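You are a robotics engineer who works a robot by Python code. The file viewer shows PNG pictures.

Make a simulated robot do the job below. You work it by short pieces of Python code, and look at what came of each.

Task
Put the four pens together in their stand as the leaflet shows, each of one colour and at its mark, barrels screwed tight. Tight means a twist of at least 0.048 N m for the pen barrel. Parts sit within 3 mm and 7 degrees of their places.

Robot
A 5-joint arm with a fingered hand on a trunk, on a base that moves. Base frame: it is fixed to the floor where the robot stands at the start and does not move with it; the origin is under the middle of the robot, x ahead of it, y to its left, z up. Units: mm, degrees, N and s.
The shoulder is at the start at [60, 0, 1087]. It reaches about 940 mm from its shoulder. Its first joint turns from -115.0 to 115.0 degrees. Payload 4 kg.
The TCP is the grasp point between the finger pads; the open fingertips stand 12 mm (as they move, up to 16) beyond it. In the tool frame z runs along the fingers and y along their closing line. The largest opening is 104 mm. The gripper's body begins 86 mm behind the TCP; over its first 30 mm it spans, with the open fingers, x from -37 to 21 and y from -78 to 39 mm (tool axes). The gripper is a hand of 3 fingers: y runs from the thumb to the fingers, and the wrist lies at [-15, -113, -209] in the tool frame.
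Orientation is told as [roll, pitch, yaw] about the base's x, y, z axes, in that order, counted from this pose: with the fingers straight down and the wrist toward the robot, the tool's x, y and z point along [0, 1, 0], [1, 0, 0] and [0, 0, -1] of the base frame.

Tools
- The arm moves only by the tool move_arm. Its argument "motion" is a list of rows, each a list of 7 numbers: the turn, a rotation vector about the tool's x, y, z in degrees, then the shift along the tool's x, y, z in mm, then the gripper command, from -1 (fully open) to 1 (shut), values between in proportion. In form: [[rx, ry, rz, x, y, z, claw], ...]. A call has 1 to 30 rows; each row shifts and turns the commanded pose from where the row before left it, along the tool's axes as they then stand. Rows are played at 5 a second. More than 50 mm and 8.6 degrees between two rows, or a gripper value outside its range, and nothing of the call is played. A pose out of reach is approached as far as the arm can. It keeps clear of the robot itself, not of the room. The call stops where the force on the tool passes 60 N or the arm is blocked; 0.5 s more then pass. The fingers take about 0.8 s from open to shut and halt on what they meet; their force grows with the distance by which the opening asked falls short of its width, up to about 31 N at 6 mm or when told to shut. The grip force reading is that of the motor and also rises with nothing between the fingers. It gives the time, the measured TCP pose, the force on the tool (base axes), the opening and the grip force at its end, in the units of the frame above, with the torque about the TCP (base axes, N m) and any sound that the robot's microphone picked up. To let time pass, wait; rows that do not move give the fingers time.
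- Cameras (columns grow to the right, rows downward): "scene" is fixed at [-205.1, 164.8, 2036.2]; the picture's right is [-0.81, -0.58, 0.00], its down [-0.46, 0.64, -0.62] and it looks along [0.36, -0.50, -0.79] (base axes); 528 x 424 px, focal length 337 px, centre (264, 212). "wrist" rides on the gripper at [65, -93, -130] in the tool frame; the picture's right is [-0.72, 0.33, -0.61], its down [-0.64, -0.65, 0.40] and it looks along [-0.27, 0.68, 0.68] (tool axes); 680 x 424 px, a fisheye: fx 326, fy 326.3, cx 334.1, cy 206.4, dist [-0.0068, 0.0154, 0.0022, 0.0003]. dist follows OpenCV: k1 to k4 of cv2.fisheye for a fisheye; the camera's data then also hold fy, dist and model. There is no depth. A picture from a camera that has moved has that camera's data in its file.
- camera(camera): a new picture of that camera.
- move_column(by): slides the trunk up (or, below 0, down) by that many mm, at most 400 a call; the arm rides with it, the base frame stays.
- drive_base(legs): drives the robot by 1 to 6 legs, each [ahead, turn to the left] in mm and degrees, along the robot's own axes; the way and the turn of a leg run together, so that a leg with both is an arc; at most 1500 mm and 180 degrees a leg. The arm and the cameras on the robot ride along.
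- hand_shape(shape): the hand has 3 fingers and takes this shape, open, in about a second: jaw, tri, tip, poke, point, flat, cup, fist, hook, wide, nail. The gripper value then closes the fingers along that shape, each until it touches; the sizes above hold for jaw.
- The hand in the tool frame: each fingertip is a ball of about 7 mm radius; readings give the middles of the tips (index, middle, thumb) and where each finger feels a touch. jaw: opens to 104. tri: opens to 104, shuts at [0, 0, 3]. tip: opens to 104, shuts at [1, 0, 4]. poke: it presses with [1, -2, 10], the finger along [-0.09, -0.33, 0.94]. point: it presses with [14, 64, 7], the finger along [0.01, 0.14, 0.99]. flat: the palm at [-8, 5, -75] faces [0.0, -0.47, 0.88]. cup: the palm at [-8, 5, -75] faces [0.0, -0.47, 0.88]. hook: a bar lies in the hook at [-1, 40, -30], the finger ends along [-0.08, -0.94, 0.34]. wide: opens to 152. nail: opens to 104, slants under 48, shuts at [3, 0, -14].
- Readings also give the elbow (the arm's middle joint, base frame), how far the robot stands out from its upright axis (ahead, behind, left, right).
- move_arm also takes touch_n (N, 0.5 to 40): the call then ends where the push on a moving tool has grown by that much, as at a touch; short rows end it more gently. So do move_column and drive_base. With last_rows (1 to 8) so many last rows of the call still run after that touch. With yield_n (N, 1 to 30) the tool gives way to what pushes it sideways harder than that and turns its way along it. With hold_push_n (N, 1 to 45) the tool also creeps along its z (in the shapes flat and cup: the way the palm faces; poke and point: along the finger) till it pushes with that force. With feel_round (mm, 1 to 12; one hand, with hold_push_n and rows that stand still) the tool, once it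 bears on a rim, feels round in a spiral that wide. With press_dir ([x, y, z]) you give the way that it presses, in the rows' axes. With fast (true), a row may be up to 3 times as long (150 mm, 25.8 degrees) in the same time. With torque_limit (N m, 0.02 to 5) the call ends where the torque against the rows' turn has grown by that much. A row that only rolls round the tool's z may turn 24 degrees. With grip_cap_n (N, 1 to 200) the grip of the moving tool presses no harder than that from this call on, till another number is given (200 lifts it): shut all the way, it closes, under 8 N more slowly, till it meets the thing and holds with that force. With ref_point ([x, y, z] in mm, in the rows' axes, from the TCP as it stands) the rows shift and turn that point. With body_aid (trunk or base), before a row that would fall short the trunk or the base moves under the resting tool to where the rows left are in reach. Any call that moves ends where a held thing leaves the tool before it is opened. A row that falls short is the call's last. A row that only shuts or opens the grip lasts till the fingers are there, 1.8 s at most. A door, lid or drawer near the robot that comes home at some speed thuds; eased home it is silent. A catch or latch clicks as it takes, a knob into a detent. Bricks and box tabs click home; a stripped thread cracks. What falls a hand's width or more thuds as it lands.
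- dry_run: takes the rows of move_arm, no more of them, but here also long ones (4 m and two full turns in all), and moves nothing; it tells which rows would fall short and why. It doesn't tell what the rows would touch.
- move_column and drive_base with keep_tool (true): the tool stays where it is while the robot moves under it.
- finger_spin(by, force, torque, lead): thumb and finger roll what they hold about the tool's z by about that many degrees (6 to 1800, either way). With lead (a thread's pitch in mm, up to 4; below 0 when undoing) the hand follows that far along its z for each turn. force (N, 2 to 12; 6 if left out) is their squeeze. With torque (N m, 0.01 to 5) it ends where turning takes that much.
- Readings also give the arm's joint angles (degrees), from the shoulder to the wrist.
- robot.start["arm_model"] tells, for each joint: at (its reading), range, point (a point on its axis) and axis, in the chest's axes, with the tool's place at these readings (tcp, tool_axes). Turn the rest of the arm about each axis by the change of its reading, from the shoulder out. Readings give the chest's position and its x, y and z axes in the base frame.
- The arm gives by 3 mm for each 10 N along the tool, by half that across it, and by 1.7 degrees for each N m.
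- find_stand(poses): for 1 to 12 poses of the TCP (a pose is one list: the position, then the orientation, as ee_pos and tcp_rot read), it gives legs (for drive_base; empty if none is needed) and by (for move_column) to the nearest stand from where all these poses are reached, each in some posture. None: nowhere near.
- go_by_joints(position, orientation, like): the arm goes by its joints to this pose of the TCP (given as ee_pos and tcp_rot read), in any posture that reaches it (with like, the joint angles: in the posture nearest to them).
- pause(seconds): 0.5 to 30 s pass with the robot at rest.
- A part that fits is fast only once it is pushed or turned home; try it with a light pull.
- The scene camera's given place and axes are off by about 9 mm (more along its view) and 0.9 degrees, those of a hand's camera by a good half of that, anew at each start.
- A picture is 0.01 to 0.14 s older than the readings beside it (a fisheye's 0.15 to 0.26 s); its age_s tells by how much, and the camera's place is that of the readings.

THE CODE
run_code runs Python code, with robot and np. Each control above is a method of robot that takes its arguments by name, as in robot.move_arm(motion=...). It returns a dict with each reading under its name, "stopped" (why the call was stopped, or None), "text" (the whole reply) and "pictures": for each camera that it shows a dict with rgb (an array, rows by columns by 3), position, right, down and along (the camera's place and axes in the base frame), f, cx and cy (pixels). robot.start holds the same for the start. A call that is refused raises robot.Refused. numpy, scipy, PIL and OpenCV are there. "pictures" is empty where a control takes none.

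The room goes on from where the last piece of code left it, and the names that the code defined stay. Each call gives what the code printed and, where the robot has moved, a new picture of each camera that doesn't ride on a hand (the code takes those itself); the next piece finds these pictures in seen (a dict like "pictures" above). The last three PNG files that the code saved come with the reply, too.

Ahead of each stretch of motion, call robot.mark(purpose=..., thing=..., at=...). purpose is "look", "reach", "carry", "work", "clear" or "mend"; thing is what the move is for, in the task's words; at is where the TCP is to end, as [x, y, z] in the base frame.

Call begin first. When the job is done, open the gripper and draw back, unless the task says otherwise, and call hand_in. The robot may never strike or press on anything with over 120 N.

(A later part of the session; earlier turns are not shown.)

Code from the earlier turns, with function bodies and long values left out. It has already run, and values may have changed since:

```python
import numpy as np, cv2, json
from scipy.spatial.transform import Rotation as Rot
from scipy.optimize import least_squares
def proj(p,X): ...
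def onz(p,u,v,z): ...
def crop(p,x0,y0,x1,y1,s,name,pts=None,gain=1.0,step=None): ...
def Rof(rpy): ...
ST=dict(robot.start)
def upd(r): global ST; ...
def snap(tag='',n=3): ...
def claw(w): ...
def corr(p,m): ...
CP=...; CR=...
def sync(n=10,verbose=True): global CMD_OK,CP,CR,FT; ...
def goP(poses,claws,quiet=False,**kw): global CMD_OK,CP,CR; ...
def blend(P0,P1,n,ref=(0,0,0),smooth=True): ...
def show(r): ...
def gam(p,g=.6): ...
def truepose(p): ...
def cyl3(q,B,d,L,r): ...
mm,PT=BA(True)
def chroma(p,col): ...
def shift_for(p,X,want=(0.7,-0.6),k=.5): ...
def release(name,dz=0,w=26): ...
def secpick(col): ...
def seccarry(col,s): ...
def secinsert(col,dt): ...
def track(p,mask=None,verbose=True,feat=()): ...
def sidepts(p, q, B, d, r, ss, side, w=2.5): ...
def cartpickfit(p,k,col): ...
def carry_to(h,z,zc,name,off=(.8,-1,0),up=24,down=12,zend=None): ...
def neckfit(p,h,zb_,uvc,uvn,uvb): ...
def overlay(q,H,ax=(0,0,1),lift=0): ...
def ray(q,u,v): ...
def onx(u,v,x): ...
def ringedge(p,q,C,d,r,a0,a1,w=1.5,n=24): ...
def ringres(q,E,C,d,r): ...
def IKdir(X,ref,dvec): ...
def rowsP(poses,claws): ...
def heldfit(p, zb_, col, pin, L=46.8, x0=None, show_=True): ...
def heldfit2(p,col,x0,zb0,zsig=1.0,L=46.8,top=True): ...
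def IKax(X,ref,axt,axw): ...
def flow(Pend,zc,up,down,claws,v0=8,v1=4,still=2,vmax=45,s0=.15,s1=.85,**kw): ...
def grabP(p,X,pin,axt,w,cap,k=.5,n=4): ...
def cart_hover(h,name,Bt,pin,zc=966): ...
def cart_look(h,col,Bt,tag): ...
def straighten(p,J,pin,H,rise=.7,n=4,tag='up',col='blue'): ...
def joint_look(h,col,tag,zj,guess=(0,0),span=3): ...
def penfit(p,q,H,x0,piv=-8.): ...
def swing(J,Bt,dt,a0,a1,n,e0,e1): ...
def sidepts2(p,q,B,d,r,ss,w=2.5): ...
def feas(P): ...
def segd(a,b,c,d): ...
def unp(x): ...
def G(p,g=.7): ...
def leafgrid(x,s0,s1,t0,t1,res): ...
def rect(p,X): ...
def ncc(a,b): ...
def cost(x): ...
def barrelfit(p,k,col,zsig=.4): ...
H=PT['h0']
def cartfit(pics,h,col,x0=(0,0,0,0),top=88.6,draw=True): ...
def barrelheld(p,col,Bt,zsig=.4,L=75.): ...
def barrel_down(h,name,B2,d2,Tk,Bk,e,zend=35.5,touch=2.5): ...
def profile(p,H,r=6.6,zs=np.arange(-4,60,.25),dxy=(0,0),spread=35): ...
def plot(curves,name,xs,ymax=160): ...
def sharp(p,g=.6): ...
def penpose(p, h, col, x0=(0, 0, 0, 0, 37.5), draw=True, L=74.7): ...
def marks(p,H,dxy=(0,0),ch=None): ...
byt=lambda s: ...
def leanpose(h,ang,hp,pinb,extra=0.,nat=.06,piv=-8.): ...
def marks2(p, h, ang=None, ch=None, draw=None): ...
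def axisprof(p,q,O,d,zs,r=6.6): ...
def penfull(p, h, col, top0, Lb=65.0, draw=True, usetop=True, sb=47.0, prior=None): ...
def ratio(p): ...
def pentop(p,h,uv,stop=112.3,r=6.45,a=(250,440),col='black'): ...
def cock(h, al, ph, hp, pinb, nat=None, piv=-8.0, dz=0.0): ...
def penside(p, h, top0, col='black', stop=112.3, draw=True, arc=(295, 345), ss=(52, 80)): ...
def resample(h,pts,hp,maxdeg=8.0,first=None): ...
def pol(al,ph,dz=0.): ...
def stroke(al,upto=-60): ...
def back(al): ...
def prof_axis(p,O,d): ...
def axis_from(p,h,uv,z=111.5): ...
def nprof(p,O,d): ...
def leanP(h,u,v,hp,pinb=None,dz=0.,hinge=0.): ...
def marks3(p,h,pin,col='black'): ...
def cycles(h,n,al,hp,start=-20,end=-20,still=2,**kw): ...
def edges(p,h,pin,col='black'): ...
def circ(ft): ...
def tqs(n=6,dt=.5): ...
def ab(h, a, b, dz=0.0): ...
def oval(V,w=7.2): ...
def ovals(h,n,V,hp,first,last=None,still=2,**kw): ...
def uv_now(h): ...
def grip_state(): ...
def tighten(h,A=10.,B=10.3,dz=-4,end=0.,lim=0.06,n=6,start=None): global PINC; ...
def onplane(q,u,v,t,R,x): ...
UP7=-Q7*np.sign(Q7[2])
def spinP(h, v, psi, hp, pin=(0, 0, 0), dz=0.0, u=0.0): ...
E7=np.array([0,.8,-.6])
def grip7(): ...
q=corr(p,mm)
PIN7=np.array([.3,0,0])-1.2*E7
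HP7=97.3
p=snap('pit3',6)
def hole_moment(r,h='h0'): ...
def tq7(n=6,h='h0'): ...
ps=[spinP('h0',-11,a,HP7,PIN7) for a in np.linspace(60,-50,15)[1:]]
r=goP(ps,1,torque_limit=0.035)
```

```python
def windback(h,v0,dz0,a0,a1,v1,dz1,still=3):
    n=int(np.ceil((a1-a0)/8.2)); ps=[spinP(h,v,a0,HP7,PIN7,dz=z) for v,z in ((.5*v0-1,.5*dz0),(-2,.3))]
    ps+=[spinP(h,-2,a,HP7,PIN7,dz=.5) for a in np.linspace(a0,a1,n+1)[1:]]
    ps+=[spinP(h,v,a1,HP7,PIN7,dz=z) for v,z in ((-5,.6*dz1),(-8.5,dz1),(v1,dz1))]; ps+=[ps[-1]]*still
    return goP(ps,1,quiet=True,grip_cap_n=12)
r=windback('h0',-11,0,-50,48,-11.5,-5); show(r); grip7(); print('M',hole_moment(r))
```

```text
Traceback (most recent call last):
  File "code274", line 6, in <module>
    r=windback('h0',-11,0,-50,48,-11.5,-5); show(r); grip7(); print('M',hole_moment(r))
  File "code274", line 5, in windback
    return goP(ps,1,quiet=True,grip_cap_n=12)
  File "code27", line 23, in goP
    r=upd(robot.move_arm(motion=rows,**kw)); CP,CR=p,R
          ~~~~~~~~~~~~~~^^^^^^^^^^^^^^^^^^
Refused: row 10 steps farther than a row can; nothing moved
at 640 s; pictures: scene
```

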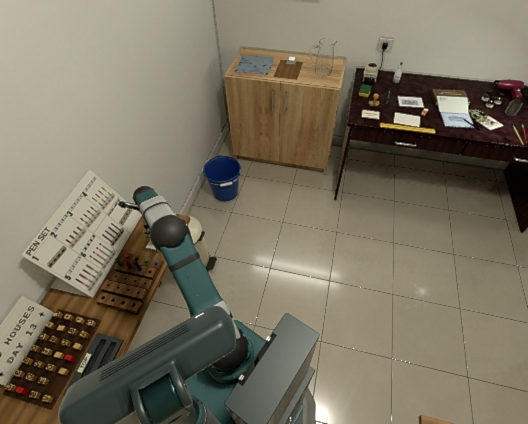

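```python
def res7(h,pts,maxdeg=8.2):
    # pts: (lean v, spin psi, dz); rows of even turn
    pts=np.array(pts,float); X=[pts[0]]
    for a,b in zip(pts[:-1],pts[1:]):
        n=max(1,int(np.ceil(np.abs((b-a)*[1,.25,.5]).max()))); X+=[a+(b-a)*k/n for k in range(1,n+1)]
    X=np.array(X); Ps=[spinP(h,x[0],x[1],HP7,PIN7,dz=x[2]) for x in X]
    st=[np.degrees(Rot.from_matrix(a[1].T@b[1]).magnitude()) for a,b in zip(Ps[:-1],Ps[1:])]
    L=np.r_[0,np.cumsum(np.maximum(st,1.9*np.abs(np.diff(X[:,0]))))]; n=int(np.ceil(L[-1]/maxdeg)); out=[]
    for s in np.linspace(0,L[-1],n+1)[1:]:
        x=[np.interp(s,L,X[:,j]) for j in range(3)]; out.append(spinP(h,x[0],x[1],HP7,PIN7,dz=x[2]))
    return out
def windback(h,v0,dz0,a0,a1,v1,dz1,still=3,**kw):
    ps=res7(h,[(v0,a0,dz0),(-4,a0,.2*dz0),(-2,a0+8,.5),(-2,a1-8,.5),(-4,a1,.5*dz1),(-8,a1,dz1),(v1,a1,dz1)]); ps+=[ps[-1]]*still
    return goP(ps,1,quiet=True,**kw)
r=windback('h0',-11,0,-50,48,-11.5,-5,grip_cap_n=12); show(r); grip7(); print('M',hole_moment(r))
```

```text
mean force: [4.48, -0.93, 7.65] | fingertips: [[9.5, 11.2, 4.6], [-9.1, 9.0, 2.2], [-1.2, -13.2, 1.8]] | touch: [[6.0, 8.4, 6.6], [-5.6, 6.0, 7.9], [-0.7, -12.7, -7.3]]
  centre [ 0.31 -0.42] r 11.3 angles [ 36. 146. -98.] w [-10.4  -7.2   6.5] ff 11.7 touch [[6.0, 8.4, 6.6], [-5.6, 6.0, 7.9], [-0.7, -12.7, -7.3]]
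M 0.4353367589849321
at 644 s; pictures: scene
```

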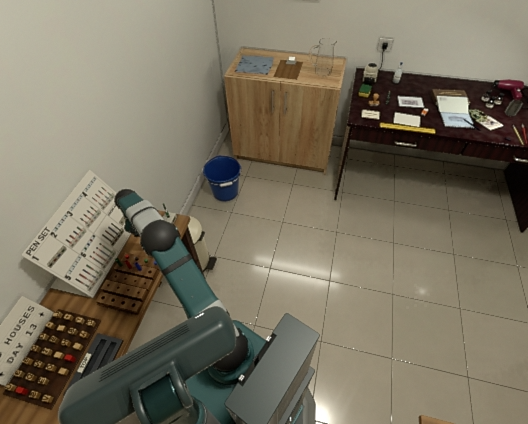

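```python
r=goP([spinP('h0',-12.7,48,HP7,PIN7,dz=-5)]*3,1,quiet=True); print(r['mean force'],hole_moment(r))
r=goP(res7('h0',[(-12.7,48,-5),(-12.7,-46,-5)]),1,torque_limit=0.035); show(r); grip7(); print(ST['joint angles']); tq7(8)
```

```text
[5.24, -1.85, 7.56] 0.5331727399625935
t 647.9 pos [638.7, -193.0, 923.0] rot [2.5, 23.4, -29.1] F [2.5, -0.2, 1.8] T [-0.01, -0.25, -0.01] w 11.9 ff 12.2 stop stopped in row 9: the torque grew by the amount asked; the commanded pose is now the measured one
    fingertips: [[9.5, 11.2, 4.6], [-9.5, 8.4, 3.4], [-2.1, -11.0, 0.8]] | touch: [[5.6, 10.3, 5.8], [-4.9, 7.4, 7.6], [0.9, -11.1, -8.9]] | stopped in row 9: the torque grew by the amount asked; the commanded pose is now the measured one
  centre [0.36 0.96] r 10.5 angles [  30.  159. -103.] w [-10.4  -7.8   6. ] ff 12.2 touch [[5.6, 10.3, 5.8], [-4.9, 7.4, 7.6], [0.9, -11.1, -8.9]]
[20.4, 43.4, 0.0, 77.0, 0.0, 45.8, 10.1]
axial [ 0.01 -0.01  0.01  0.03  0.03  0.01  0.06  0.03] mean 0.022 F [ 2.68 -0.84  1.76] M hole [0.07 0.1  0.03]
at 652 s; pictures: scene
```

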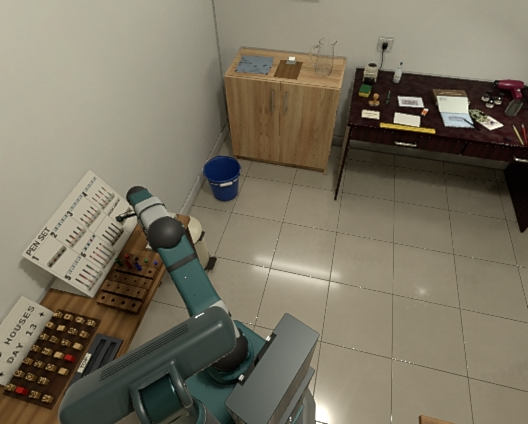

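```python
sync(verbose=False)
r=goP([spinP('h0',-12.7,-10,HP7,PIN7,dz=z) for z in (-2,-5,-5,-5)],1,quiet=True); print(r['mean force'],hole_moment(r))
r=goP(res7('h0',[(-12.7,-10,-5),(-12.7,-62,-5)]),1,torque_limit=0.035); show(r); grip7(); print(ST['joint angles']); tq7(8)
```

```text
[3.33, -0.42, 7.79] 0.2219721694846115
t 655.8 pos [637.6, -194.6, 922.0] rot [13.5, 29.8, -76.3] F [4.2, -0.5, 6.7] T [-0.14, -0.24, -0.01] w 11.7 ff 12.0 stop None
    fingertips: [[10.4, 10.1, 3.8], [-9.8, 7.1, 2.1], [-2.3, -11.0, 1.4]] | touch: [[6.5, 10.0, 5.7], [-5.3, 6.5, 4.8], [0.9, -12.1, -9.7]]
  centre [0.59 0.93] r 11.0 angles [  26.  161. -105.] w [-9.1 -6.   5.5] ff 12.0 touch [[6.5, 10.0, 5.7], [-5.3, 6.5, 4.8], [0.9, -12.1, -9.7]]
[22.3, 39.6, 0.0, 85.4, 0.0, 41.6, 61.5]
axial [0.04 0.03 0.04 0.05 0.04 0.01 0.02 0.01] mean 0.029 F [ 4.33 -0.5   6.03] M hole [-0.08  0.34 -0.01]
at 660 s; pictures: scene
```

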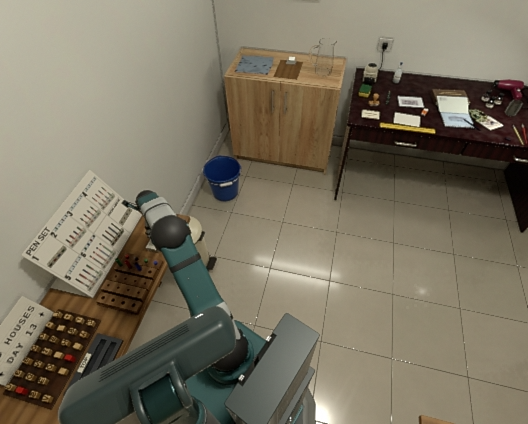

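```python
PIN7=np.array([.5,0,0])+.8*E7
ps=res7('h0',[(-12.7,-62,-5),(-5,-62,-2),(0,-62,-1)]); r=goP(ps+[ps[-1]],1); 
PIN7=np.array([.2,0,0])-.5*E7
ps=res7('h0',[(0,-62,-1),(0,-50,0),(0,55,0)]); r=goP([(CP,CR)]+ps+[ps[-1]]*2,claw(30)); show(r)
p=snap('pit4',6); q=corr(p,mm); t,R=truepose(p); print('cmd-true',CP-t)
def top7(p,h,uv=None,z=109.5,col='black'):
    q=corr(p,mm); H=PT[h]; pc=p if col=='black' else chroma(p,col); T=H+[0,0,z] if uv is None else onz(q,*uv,H[2]+z); d=np.array([0,0,1.])
    for w in (4,2.5,2):
        E=ringedge(pc,q,T,d,6.45,-60,150,w=w); f=least_squares(lambda x:ringres(q,E,np.r_[x,T[2]],d,6.45),T[:2],loss='cauchy',f_scale=.3); T=np.r_[f.x,T[2]]
    t,R=truepose(p); X=R.T@(T-t); print('top',T-H,'in tool x %.1f e %.1f w %.1f'%(X[0],X@E7,X@UP7))
    crop(gam(p,.6),255,195,395,315,8,'v.png',pts=np.vstack([E,cyl3(q,T,d,0,6.55)])); return T
T=top7(p,'h0')
```

```text
t 660.9 pos [656.6, -201.3, 924.7] rot [0.3, 36.9, -83.8] F [2.2, -1.6, 0.1] T [-0.24, -0.17, 0.02] w 11.4 ff 12.0 stop None
t 665.3 pos [657.4, -199.5, 926.5] rot [-0.4, 36.8, 38.0] F [-0.4, -0.2, 0.2] T [0.0, 0.03, 0.0] w 30.4 ff 0.1 stop None
    mean force: [-0.21, 0.22, -0.44] | fingertips: [[9.4, 21.8, 3.8], [-7.6, 21.9, 3.5], [0.1, -22.2, 2.3]]
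cmd-true [ 0.03 -0.78 -0.06]
top [  0.52  -0.38 109.5 ] in tool x -1.1 e -0.8 w 12.1
at 665 s; pictures: scene, v.png
```

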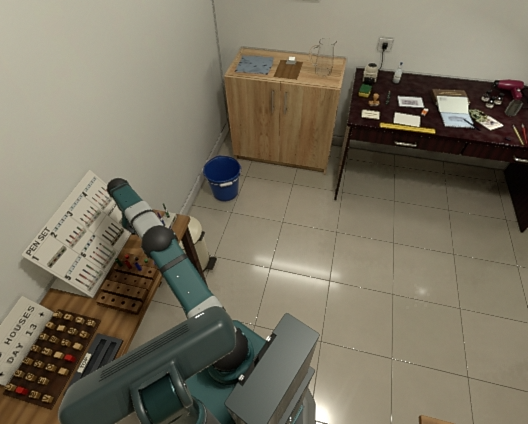

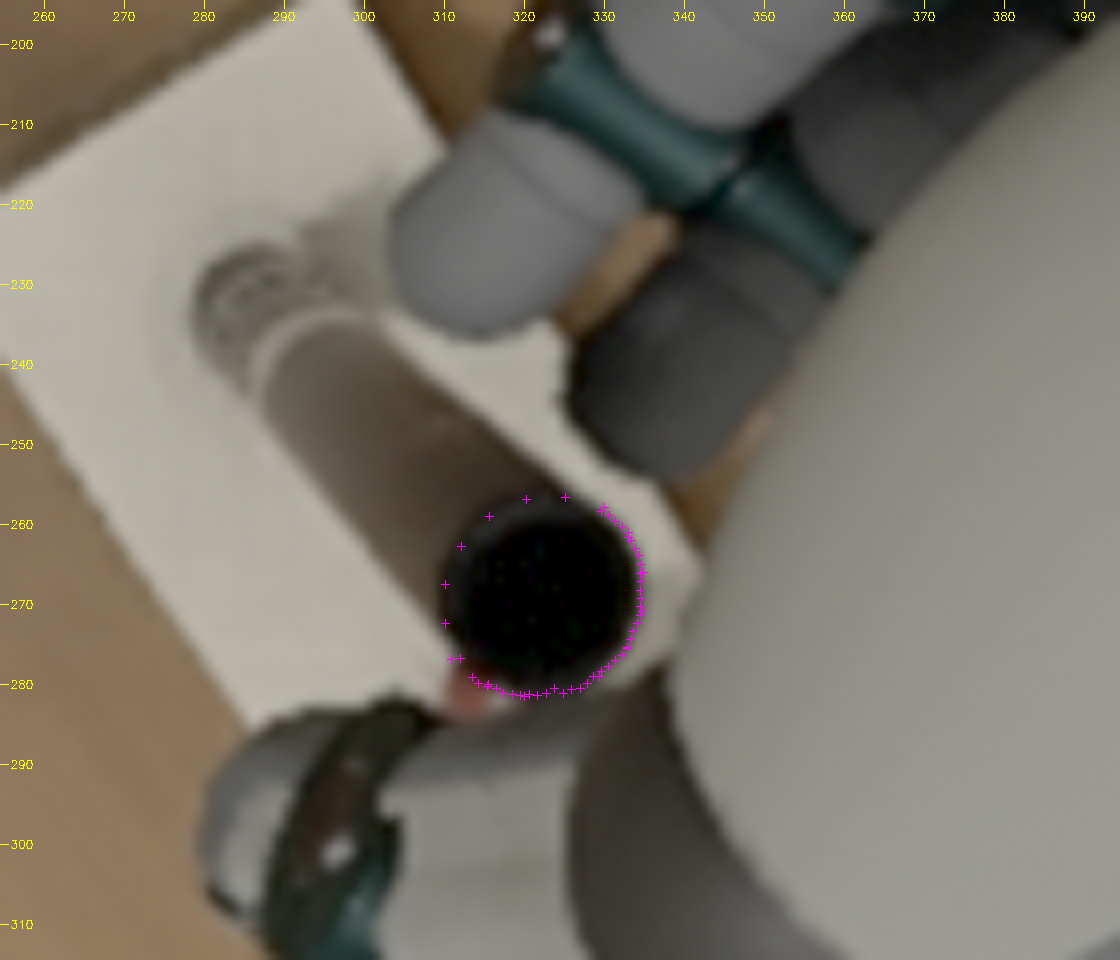

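```python
r=goP([(CP,CR)]*3,1,grip_cap_n=10,quiet=True); PIN7=grip7(); PIN7=np.array([0,0,0])-1.0*E7
def load7(h,psi,target,dz=-2.5,v0=-11,vmax=-17):
    ps=res7(h,[(0,psi,0),(-5,psi,dz),(v0,psi,dz)]); r=goP(ps+[ps[-1]]*2,1,quiet=True); v=v0
    while True:
        M=hole_moment(r,h); print('v',round(v,1),'M %.2f'%M,r['mean force'],r['stopped'],r.get('heard'))
        if M>target-.1 or v<=vmax or r['stopped']: break
        v=max(vmax,v-np.clip((target-M)/.2,.7,2.5)); r=goP([spinP(h,v,psi,HP7,PIN7,dz=dz)]*3,1,quiet=True)
    grip7(); return v
v=load7('h0',55,.8)
```

```text
centre [-2.7  -1.36] r 13.3 angles [ 34. 117. -73.] w [ -9.3 -12.5   6.9] ff 7.0 touch [[5.1, 6.2, 6.1], [-5.4, 13.1, 11.7], [0.8, -13.0, -6.1]]
v -11 M 0.18 [2.83, 0.4, 4.19] None None
v -13.5 M 0.31 [4.57, 0.36, 4.89] None None
v -15.9 M 0.48 [5.97, -1.11, 5.46] None None
v -17 M 0.57 [6.6, -1.2, 7.36] None None
  centre [-2.26 -0.19] r 12.5 angles [ 27. 123. -78.] w [ -9.  -12.8   5.5] ff 9.6 touch [[4.4, 8.0, 6.8], [-5.1, 13.6, 12.7], [0.0, -12.0, -7.7]]
at 670 s; pictures: scene
```

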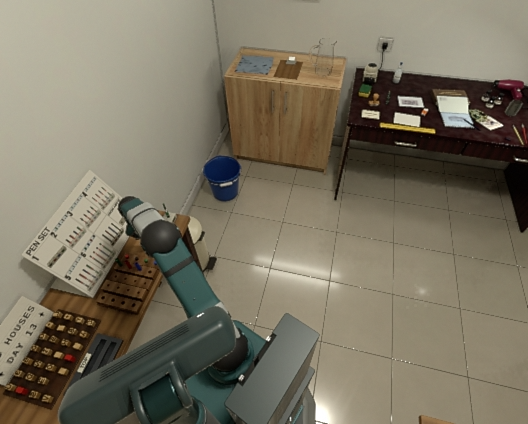

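```python
p=snap('pit5',8); q=corr(p,mm); t,R=truepose(p); c=t+R@(np.array([-2.,0,0])-.5*E7); d=c-(H+[0,0,-8]); d/=np.linalg.norm(d); print(np.degrees(np.arccos(d[2]))); O=H+[0,0,-8]+8*d
a=np.linspace(0,2*np.pi,24); ring=proj(q,H+np.c_[7.2*np.cos(a),7.2*np.sin(a),0*a])
crop(gam(p,.6),255,205,345,285,12,'v.png',pts=np.vstack([ring,cyl3(q,O+44*d,d,0,6.55)])); crop(sharp(p),255,205,345,285,12,'w.png')
```

```text
14.345331020162893
at 670 s; pictures: v.png, w.png
```

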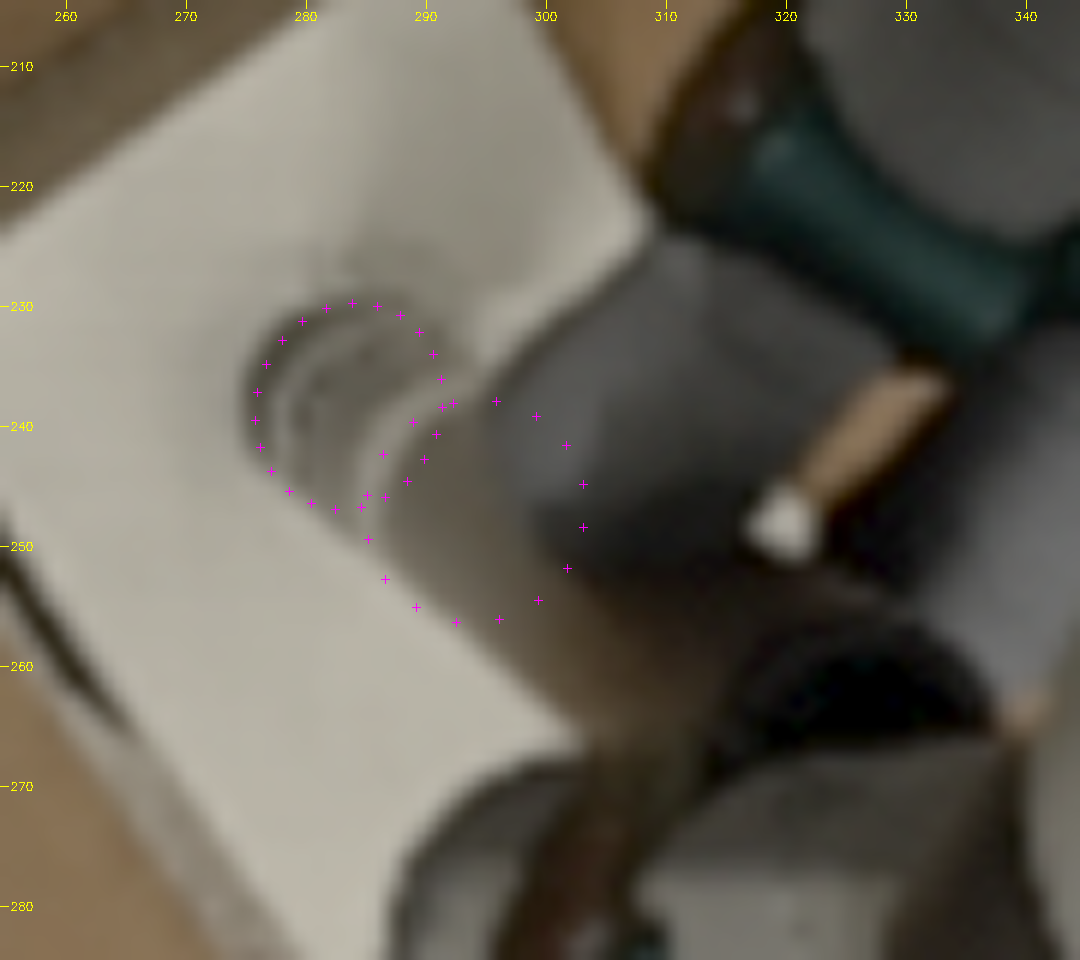

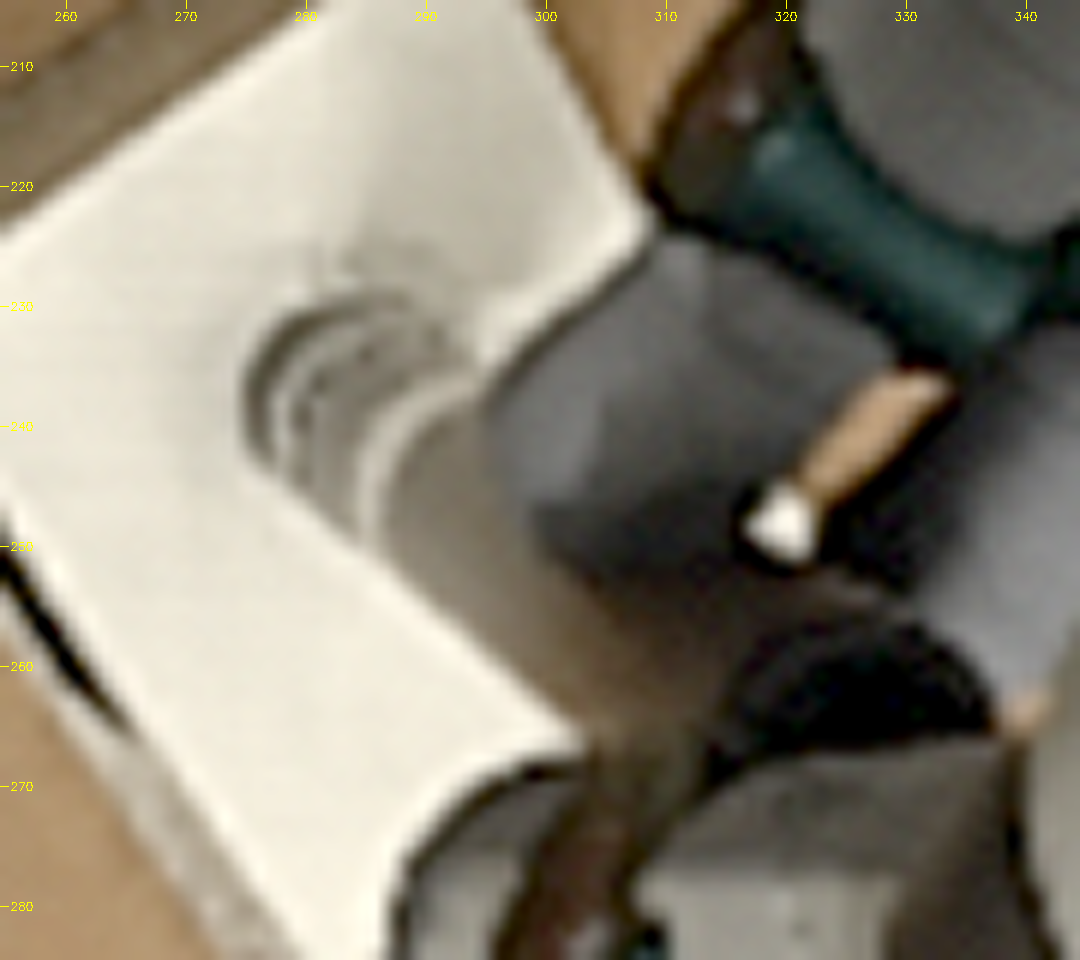

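```python
PIN7=np.array([-1.2,0,0])-.7*E7
r=goP(res7('h0',[(-17,55,-2.5),(-17,-55,-2.5)]),1,torque_limit=0.055); show(r); PIN0=PIN7; PIN7=grip7(); print(ST['joint angles']); tq7(8); PIN7=PIN0
```

```text
t 672.2 pos [635.6, -187.7, 924.7] rot [-1.6, 17.9, -15.3] F [3.3, 0.0, -0.4] T [-0.01, -0.12, 0.02] w 13.9 ff 6.5 stop stopped in row 8: the torque grew by the amount asked; the commanded pose is now the measured one
    fingertips: [[8.2, 9.0, 2.9], [-7.2, 18.6, 4.8], [0.8, -11.6, 2.5]] | touch: [-, [-5.2, 16.3, 10.5], [-2.8, -7.9, -5.2]] | stopped in row 8: the torque grew by the amount asked; the commanded pose is now the measured one
  centre [-2.9   0.71] r 12.1 angles [ 23. 111. -72.] w [ -7.7 -15.    5. ] ff 6.5 touch [None, [-5.2, 16.3, 10.5], [-2.8, -7.9, -5.2]]
[19.2, 39.8, 0.0, 83.7, 0.0, 37.4, -4.6]
axial [ 0.02  0.03  0.    0.   -0.02 -0.01 -0.03  0.02] mean 0.002 F [ 3.47 -0.41  1.07] M hole [-0.01  0.22 -0.02]
at 676 s; pictures: scene
```

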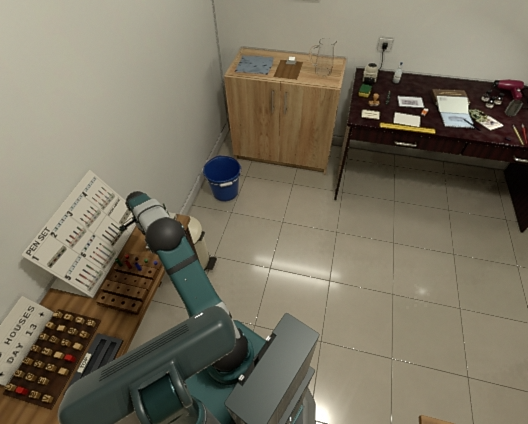

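```python
sync(verbose=False); PIN7=np.array([-2.,0,0])+.5*E7
ps=res7('h0',[(-16,4.6,-1),(-5,4.6,-1),(0,4.6,-.5)]); r=goP(ps+[ps[-1]],1)
PIN7=np.array([.8,0,0])-.5*E7
ps=res7('h0',[(0,4.6,-.5),(0,38,0)]); r=goP([(CP,CR)]+ps+[ps[-1]]*2,claw(30)); show(r)
p=snap('pit6',6); T=top7(p,'h0')
```

```text
t 677.8 pos [658.9, -196.4, 926.1] rot [-0.2, 36.4, -14.8] F [2.0, -1.7, 1.4] T [-0.15, -0.2, 0.03] w 12.5 ff 9.9 stop None
t 680.2 pos [659.0, -202.1, 926.8] rot [-0.3, 36.8, 20.1] F [-0.3, 0.2, 0.2] T [0.01, 0.01, -0.01] w 28.9 ff 0.0 stop None
    mean force: [0.04, 0.26, 0.04] | fingertips: [[9.4, 21.8, 4.2], [-10.2, 22.3, 4.6], [-0.2, -23.7, 2.5]]
top [  1.38  -0.93 109.5 ] in tool x 0.5 e -0.2 w 12.4
at 680 s; pictures: scene, v.png
```

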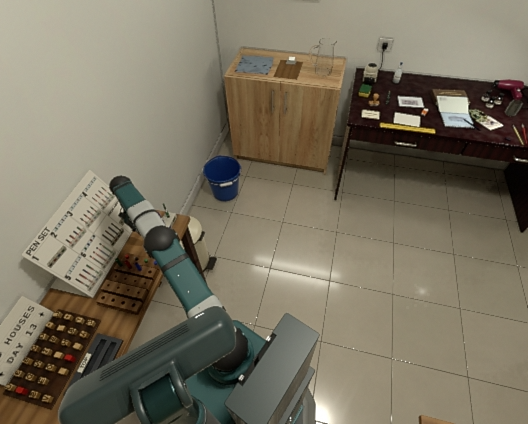

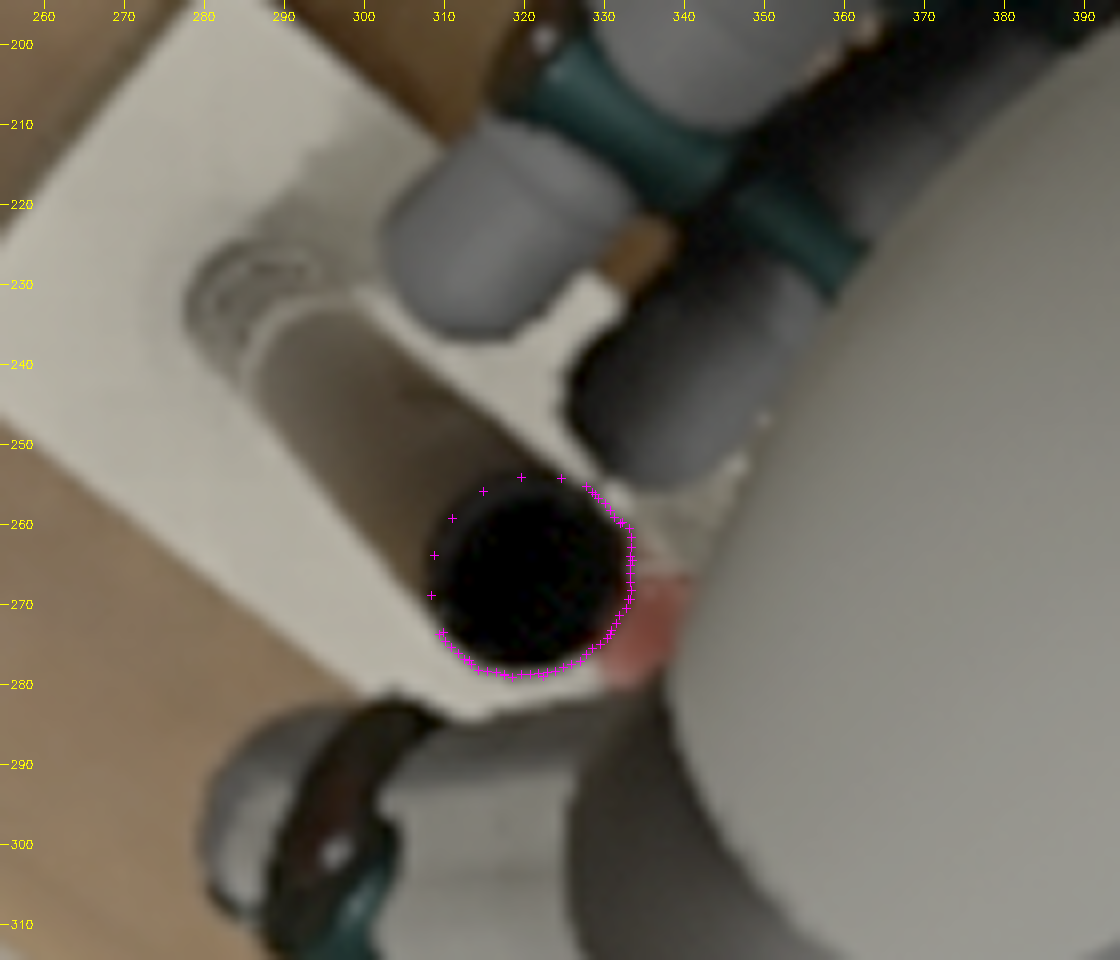

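```python
r=goP([(CP,CR)]*3,1,grip_cap_n=13,quiet=True); c=grip7(); PIN7=np.array([0,0,0])-.5*E7
v=load7('h0',38,.75,dz=-2,v0=-13,vmax=-18)
r=goP(res7('h0',[(v,38,-2),(v,-42,-2)]),1,torque_limit=0.11); show(r); PIN0=PIN7; PIN7=grip7(); print(ST['joint angles']); tq7(8); PIN7=PIN0
```

```text
centre [ 0.94 -0.83] r 11.7 angles [ 43. 145. -95.] w [-10.8  -6.9   6. ] ff 12.7 touch [[6.4, 11.2, 8.0], [-4.9, 6.9, 6.2], [0.5, -11.5, -7.1]]
v -13 M 0.37 [4.35, -1.03, 4.54] None None
v -14.9 M 0.45 [5.16, -0.8, 5.07] None None
v -16.4 M 0.55 [5.95, -2.01, 4.7] None None
v -17.4 M 1.04 [10.16, -3.68, 6.82] None None
  centre [-0.44  2.38] r 10.5 angles [ 27. 159. -95.] w [-12.1 -10.1   4.9] ff 13.2 touch [[6.3, 13.0, 8.0], [-5.8, 9.5, 7.6], [0.0, -8.3, -7.1]]
t 689.3 pos [634.7, -187.9, 922.7] rot [11.1, 21.5, -50.7] F [8.6, 1.5, -0.4] T [-0.04, -0.03, 0.07] w 4.1 ff 13.4 stop stopped in row 11: the torque grew by the amount asked; the commanded pose is now the measured one
    fingertips: [[10.9, 8.8, 4.1], [-10.9, 4.4, 2.0], [0.0, -2.3, -0.5]] | touch: [[8.4, 13.5, -1.7], [-4.5, 9.1, 0.1], [-0.1, 0.7, -5.0]] | stopped in row 11: the torque grew by the amount asked; the commanded pose is now the measured one
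  centre [-0.99 12.99] r 14.6 angles [ -35. -133.  -86.] w [-8.6 -4.2  1.8] ff 13.4 touch [[8.4, 13.5, -1.7], [-4.5, 9.1, 0.1], [-0.1, 0.7, -5.0]]
[21.3, 38.1, 0.0, 87.9, 0.0, 35.7, 34.9]
axial [-0.   -0.04 -0.01 -0.04  0.02 -0.01  0.04 -0.04] mean -0.010 F [8.68 1.99 0.05] M hole [-0.24  0.87 -0.06]
at 693 s; pictures: scene
```

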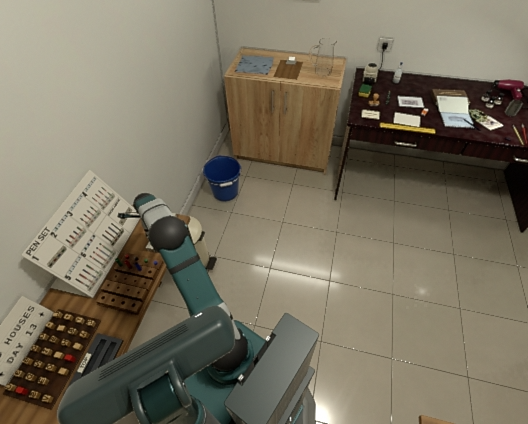

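```python
p=snap('pit7',8); crop(gam(p,.6),245,185,405,305,7,'v.png')
```

```text
at 693 s; pictures: v.png
```

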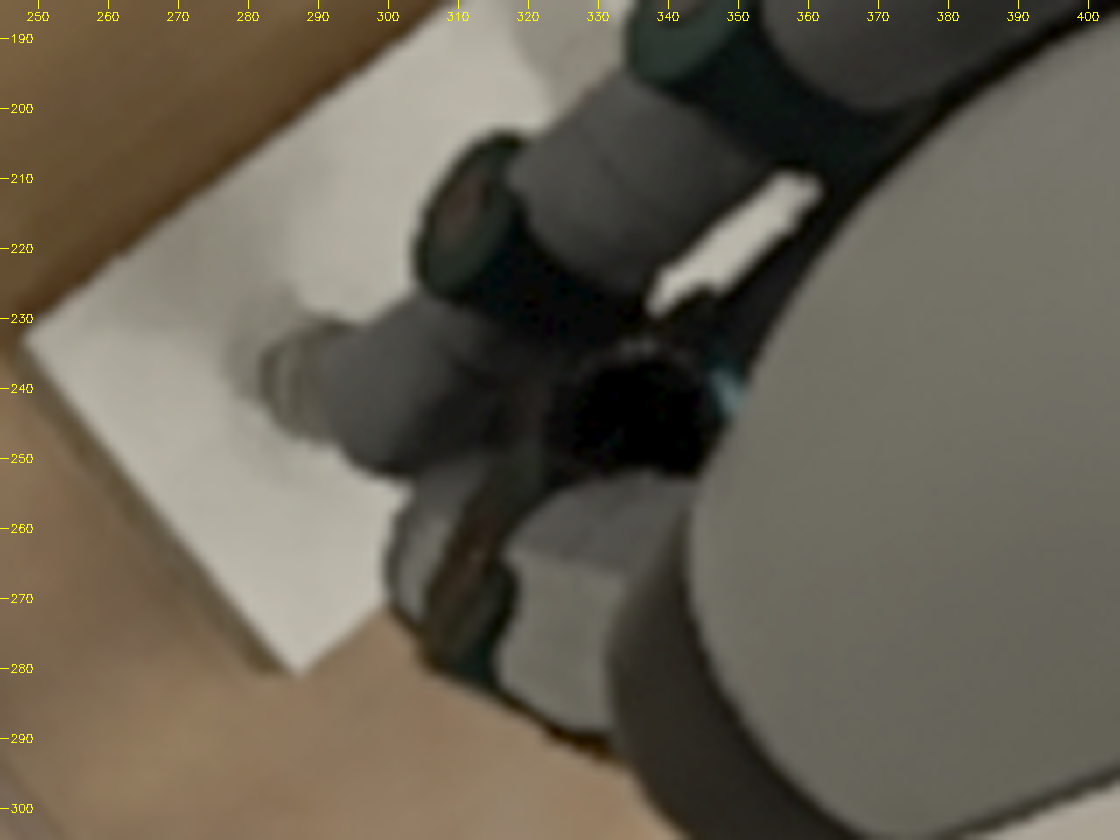

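```python
sync(); t,R=truepose(p); q=corr(p,mm); Tt=onz(q,335,244.5,H[2]+108.5); X=R.T@(Tt-t); print(X[0],X@E7,X@UP7)
PIN7=np.array([0.5,0,0])+9*E7
robot.mark(purpose='mend',thing='black pen barrel',at=[float(v) for v in spinP('h0',0,-35,HP7,PIN7)[0]])
P1=spinP('h0',-3,-35,HP7,PIN7,dz=-.5); ps=blend((CP,CR),P1,4)
r=goP(ps+[P1],1); show(r)
PIN7=np.array([0.5,0,0])+4*E7; P2=spinP('h0',0,-35,HP7,PIN7)
r=goP([P1,P2,P2,P2],claw(40)); show(r)
p=snap('pit8',8); crop(gam(p,.6),245,185,405,305,7,'v.png')
```

```text
cmd [ 630.72 -188.63  922.05] [ 11.01  21.69 -50.92] tips [10.85  8.11  3.96 -9.9   4.18  2.08  0.07 -1.91  0.22] rms 0.27
2.2228895885410664 12.805064015848798 12.135884834589174
t 694.5 pos [646.1, -191.9, 924.8] rot [2.3, 34.2, -54.8] F [1.3, -1.0, -0.3] T [-0.05, -0.07, 0.0] w 1.2 ff 9.4 stop None
    fingertips: [[9.9, 7.0, 5.4], [-9.8, 3.3, 2.9], [-0.2, -4.3, 0.7]] | touch: [[6.9, 9.2, -1.4], [-4.9, 9.2, -0.6], [0.0, -4.5, -10.6]]
t 696.6 pos [652.6, -192.7, 927.4] rot [-0.3, 37.1, -56.5] F [-5.0, 11.1, 5.0] T [0.19, 0.04, 0.07] w 36.0 ff 0.1 stop None
    mean force: [-4.51, 8.46, 4.49] | fingertips: [[8.8, 25.9, 4.7], [-10.7, 24.0, 3.1], [0.5, -27.9, 3.0]] | touch: [[7.0, 32.1, 5.0], [-5.9, 30.0, 6.2], -]
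at 697 s; pictures: scene, v.png
```

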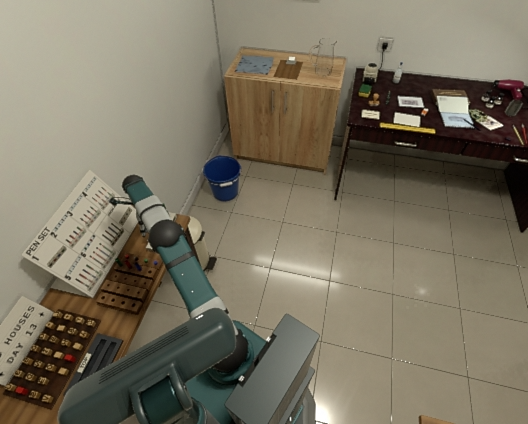

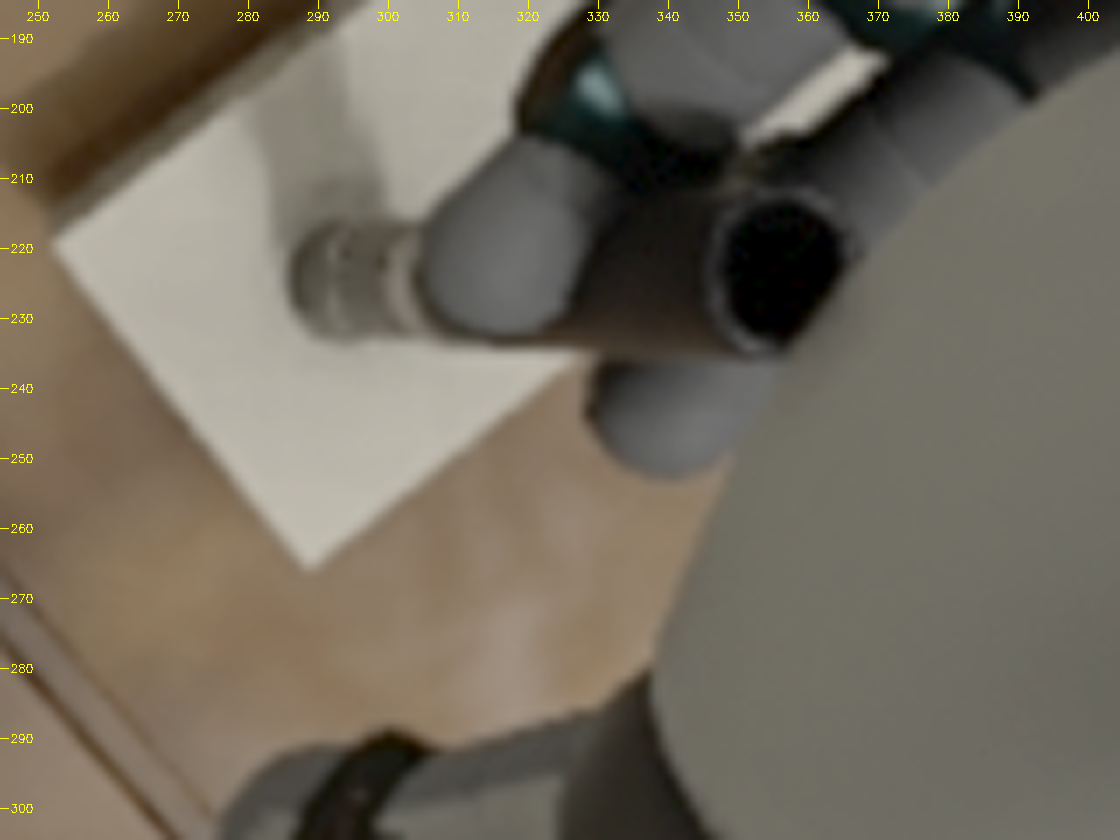

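```python
t,R=truepose(p); q=corr(p,mm); Tt=onz(q,356,223,H[2]+108); X=R.T@(Tt-t); print(Tt-H,X[0],X@E7,X@UP7)
PIN7=np.array([0.3,0,0])+21.5*E7; P2=spinP('h0',0,-35,HP7+.5,PIN7)
r=goP(blend((CP,CR),P2,4)+[P2]*2,claw(40)); show(r)
p=snap('pit9',8); T=top7(p,'h0')
```

```text
[ 10.11 -15.97 108.  ] -0.38395054513696186 28.46381153161259 9.058230517651934
t 698.3 pos [645.6, -183.2, 929.1] rot [0.3, 36.6, -55.4] F [0.8, -0.4, 4.8] T [-0.1, -0.2, 0.01] w 42.1 ff 0.1 stop None
    mean force: [0.47, 0.07, 6.29] | fingertips: [[10.2, 30.4, 3.2], [-8.4, 28.1, 4.4], [0.5, -27.9, 3.0]] | touch: [[7.2, 34.5, 5.2], [-5.7, 33.6, 3.6], -]
top [ -0.94   1.25 109.5 ] in tool x 0.2 e 19.4 w 9.0
at 698 s; pictures: scene, v.png
```

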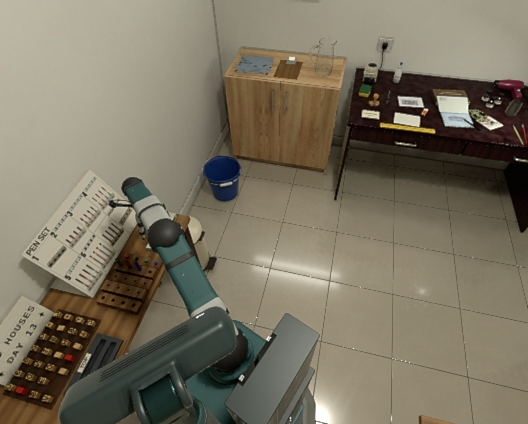

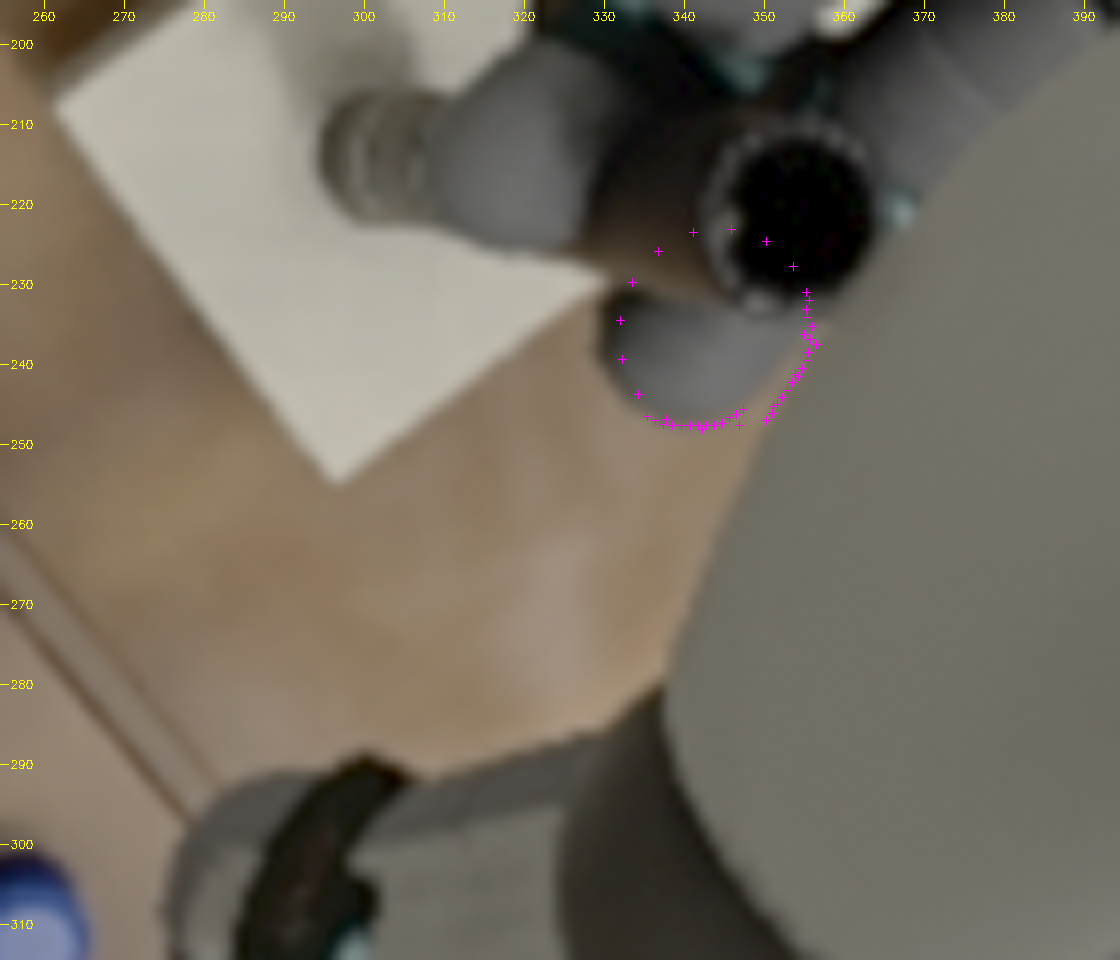

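```python
q=corr(p,mm); t,R=truepose(p); Tt=onz(q,353.2,221.8,H[2]+109.5); X=R.T@(Tt-t); print(Tt-H,X[0],X@E7,X@UP7)
PIN7=np.array([0.4,0,0])+25.0*E7; HP7=101.3
robot.mark(purpose='work',thing='black pen barrel (screw tight)',at=[float(v) for v in spinP('h0',-11,-35,HP7,PIN7)[0]])
P2=spinP('h0',0,-35,HP7,PIN7); r=goP([P2]*3,claw(40)); show(r)
if abs(r['mean force'][2])<2.5:
    ps=res7('h0',[(0,-35,0),(0,45,0),(-5,45,-1.5),(-10,45,-1.5)]); r=goP(ps+[ps[-1]]*3,claw(40)); show(r); print('M',hole_moment(r))
p=snap('pit10',8); crop(gam(p,.6),255,175,395,295,8,'v.png')
```

```text
[  4.68  -5.26 109.5 ] 1.1864649085208483 27.968248246952772 8.933605057859301
t 699.6 pos [643.0, -180.3, 930.1] rot [0.1, 36.9, -55.5] F [1.6, -0.8, -1.2] T [0.03, -0.11, 0.03] w 39.8 ff 0.1 stop None
    mean force: [0.52, -0.06, -0.31] | fingertips: [[10.3, 28.7, 3.4], [-8.4, 28.1, 4.4], [0.5, -27.9, 3.0]] | touch: [[7.0, 34.3, 4.9], [-5.8, 32.2, 4.2], -]
t 702.9 pos [617.4, -204.1, 925.0] rot [-8.2, 29.7, 21.8] F [1.5, 0.2, 0.1] T [0.1, 0.0, 0.06] w 39.3 ff 0.1 stop None
    mean force: [1.58, 0.09, 0.72] | fingertips: [[8.9, 27.1, 3.8], [-9.0, 27.1, 4.2], [0.5, -27.9, 3.0]] | touch: [[6.8, 34.1, 3.8], [-6.5, 31.2, 1.7], -]
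M 0.21213032024641915
at 703 s; pictures: scene, v.png
```

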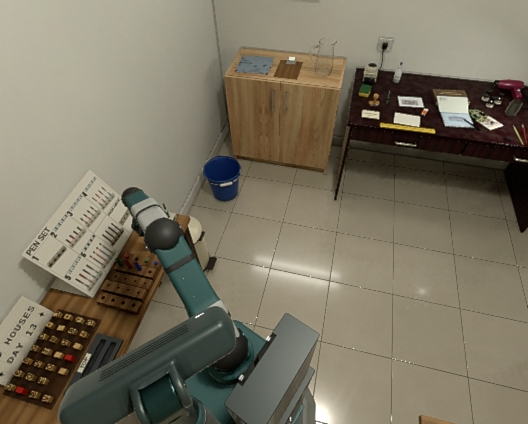

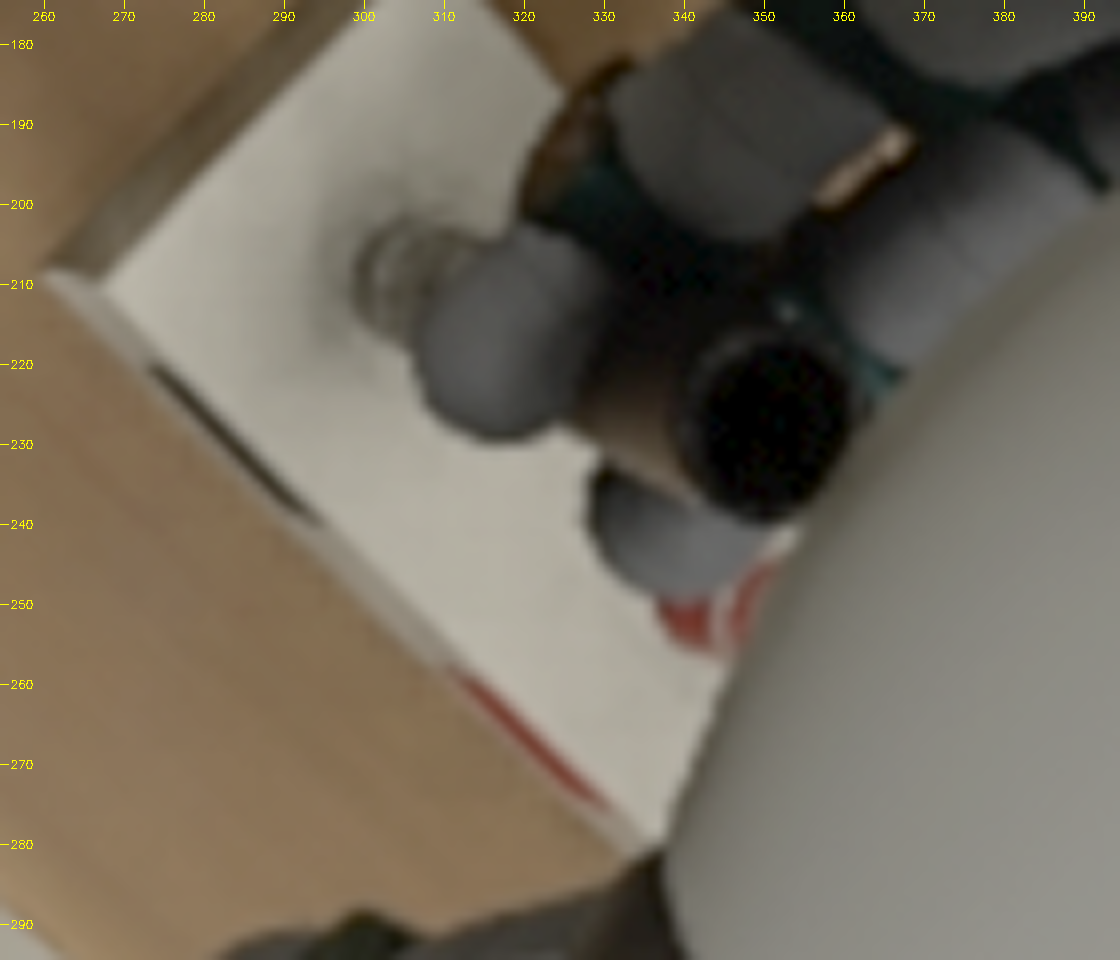

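```python
CL=claw(40); v=-10; dz=-4.5; psi=45
for k in range(5):
    M=hole_moment(r)
    if k and M>.62: break
    v=max(-18,v-np.clip((.75-M)/.22,.7,2.0)); r=goP([spinP('h0',v,psi,HP7,PIN7,dz=dz)]*3,CL,quiet=True); print('v',round(v,1),'M %.2f'%hole_moment(r),r['mean force'],r['touch'])
    if v<=-18: break
def tq8(n=8,h='h0'):
    T=[];F=[];C=[]
    for i in range(n):
        r=upd(robot.pause(seconds=.5)); T.append(r['torque']); F.append(r['mean force']); tc=r.get('touch')
        if tc and tc[0] is not None and tc[1] is not None: C.append((np.array(tc[0],float)+np.array(tc[1],float))/2)
    T=np.array(T);F=np.array(F).mean(0); t=np.array(ST['ee_pos']); R=Rof(ST['tcp_rot']); ct=np.mean(C,0); c=t+R@ct; d=c-(PT[h]+[0,0,-8]); d/=np.linalg.norm(d); Tp=T-np.cross((c-t)/1000,F)
    M=T.mean(0)+np.cross((t-PT[h]+[0,0,8])/1000,F)
    print('axial',(Tp@d).round(3),'mean %.3f'%(Tp.mean(0)@d),'F',F,'M hole',M,'grip x %.1f e %.1f'%(ct[0],ct@E7),'lean %.1f'%np.degrees(np.arccos(d[2])))
tq8(6)
```

```text
v -12.0 M 0.28 [2.07, 0.21, 5.02] [[6.8, 32.7, 3.9], [-5.8, 30.2, 3.2], None]
v -14.0 M 0.92 [8.14, -3.54, 7.63] [[6.1, 34.4, 2.9], [-6.6, 31.7, 1.0], None]
axial [ 0.02  0.01 -0.02 -0.    0.   -0.01] mean -0.002 F [10.06 -4.33  7.32] M hole [0.46 1.04 0.02] grip x 0.0 e 24.7 lean 11.2
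at 707 s; pictures: scene
```

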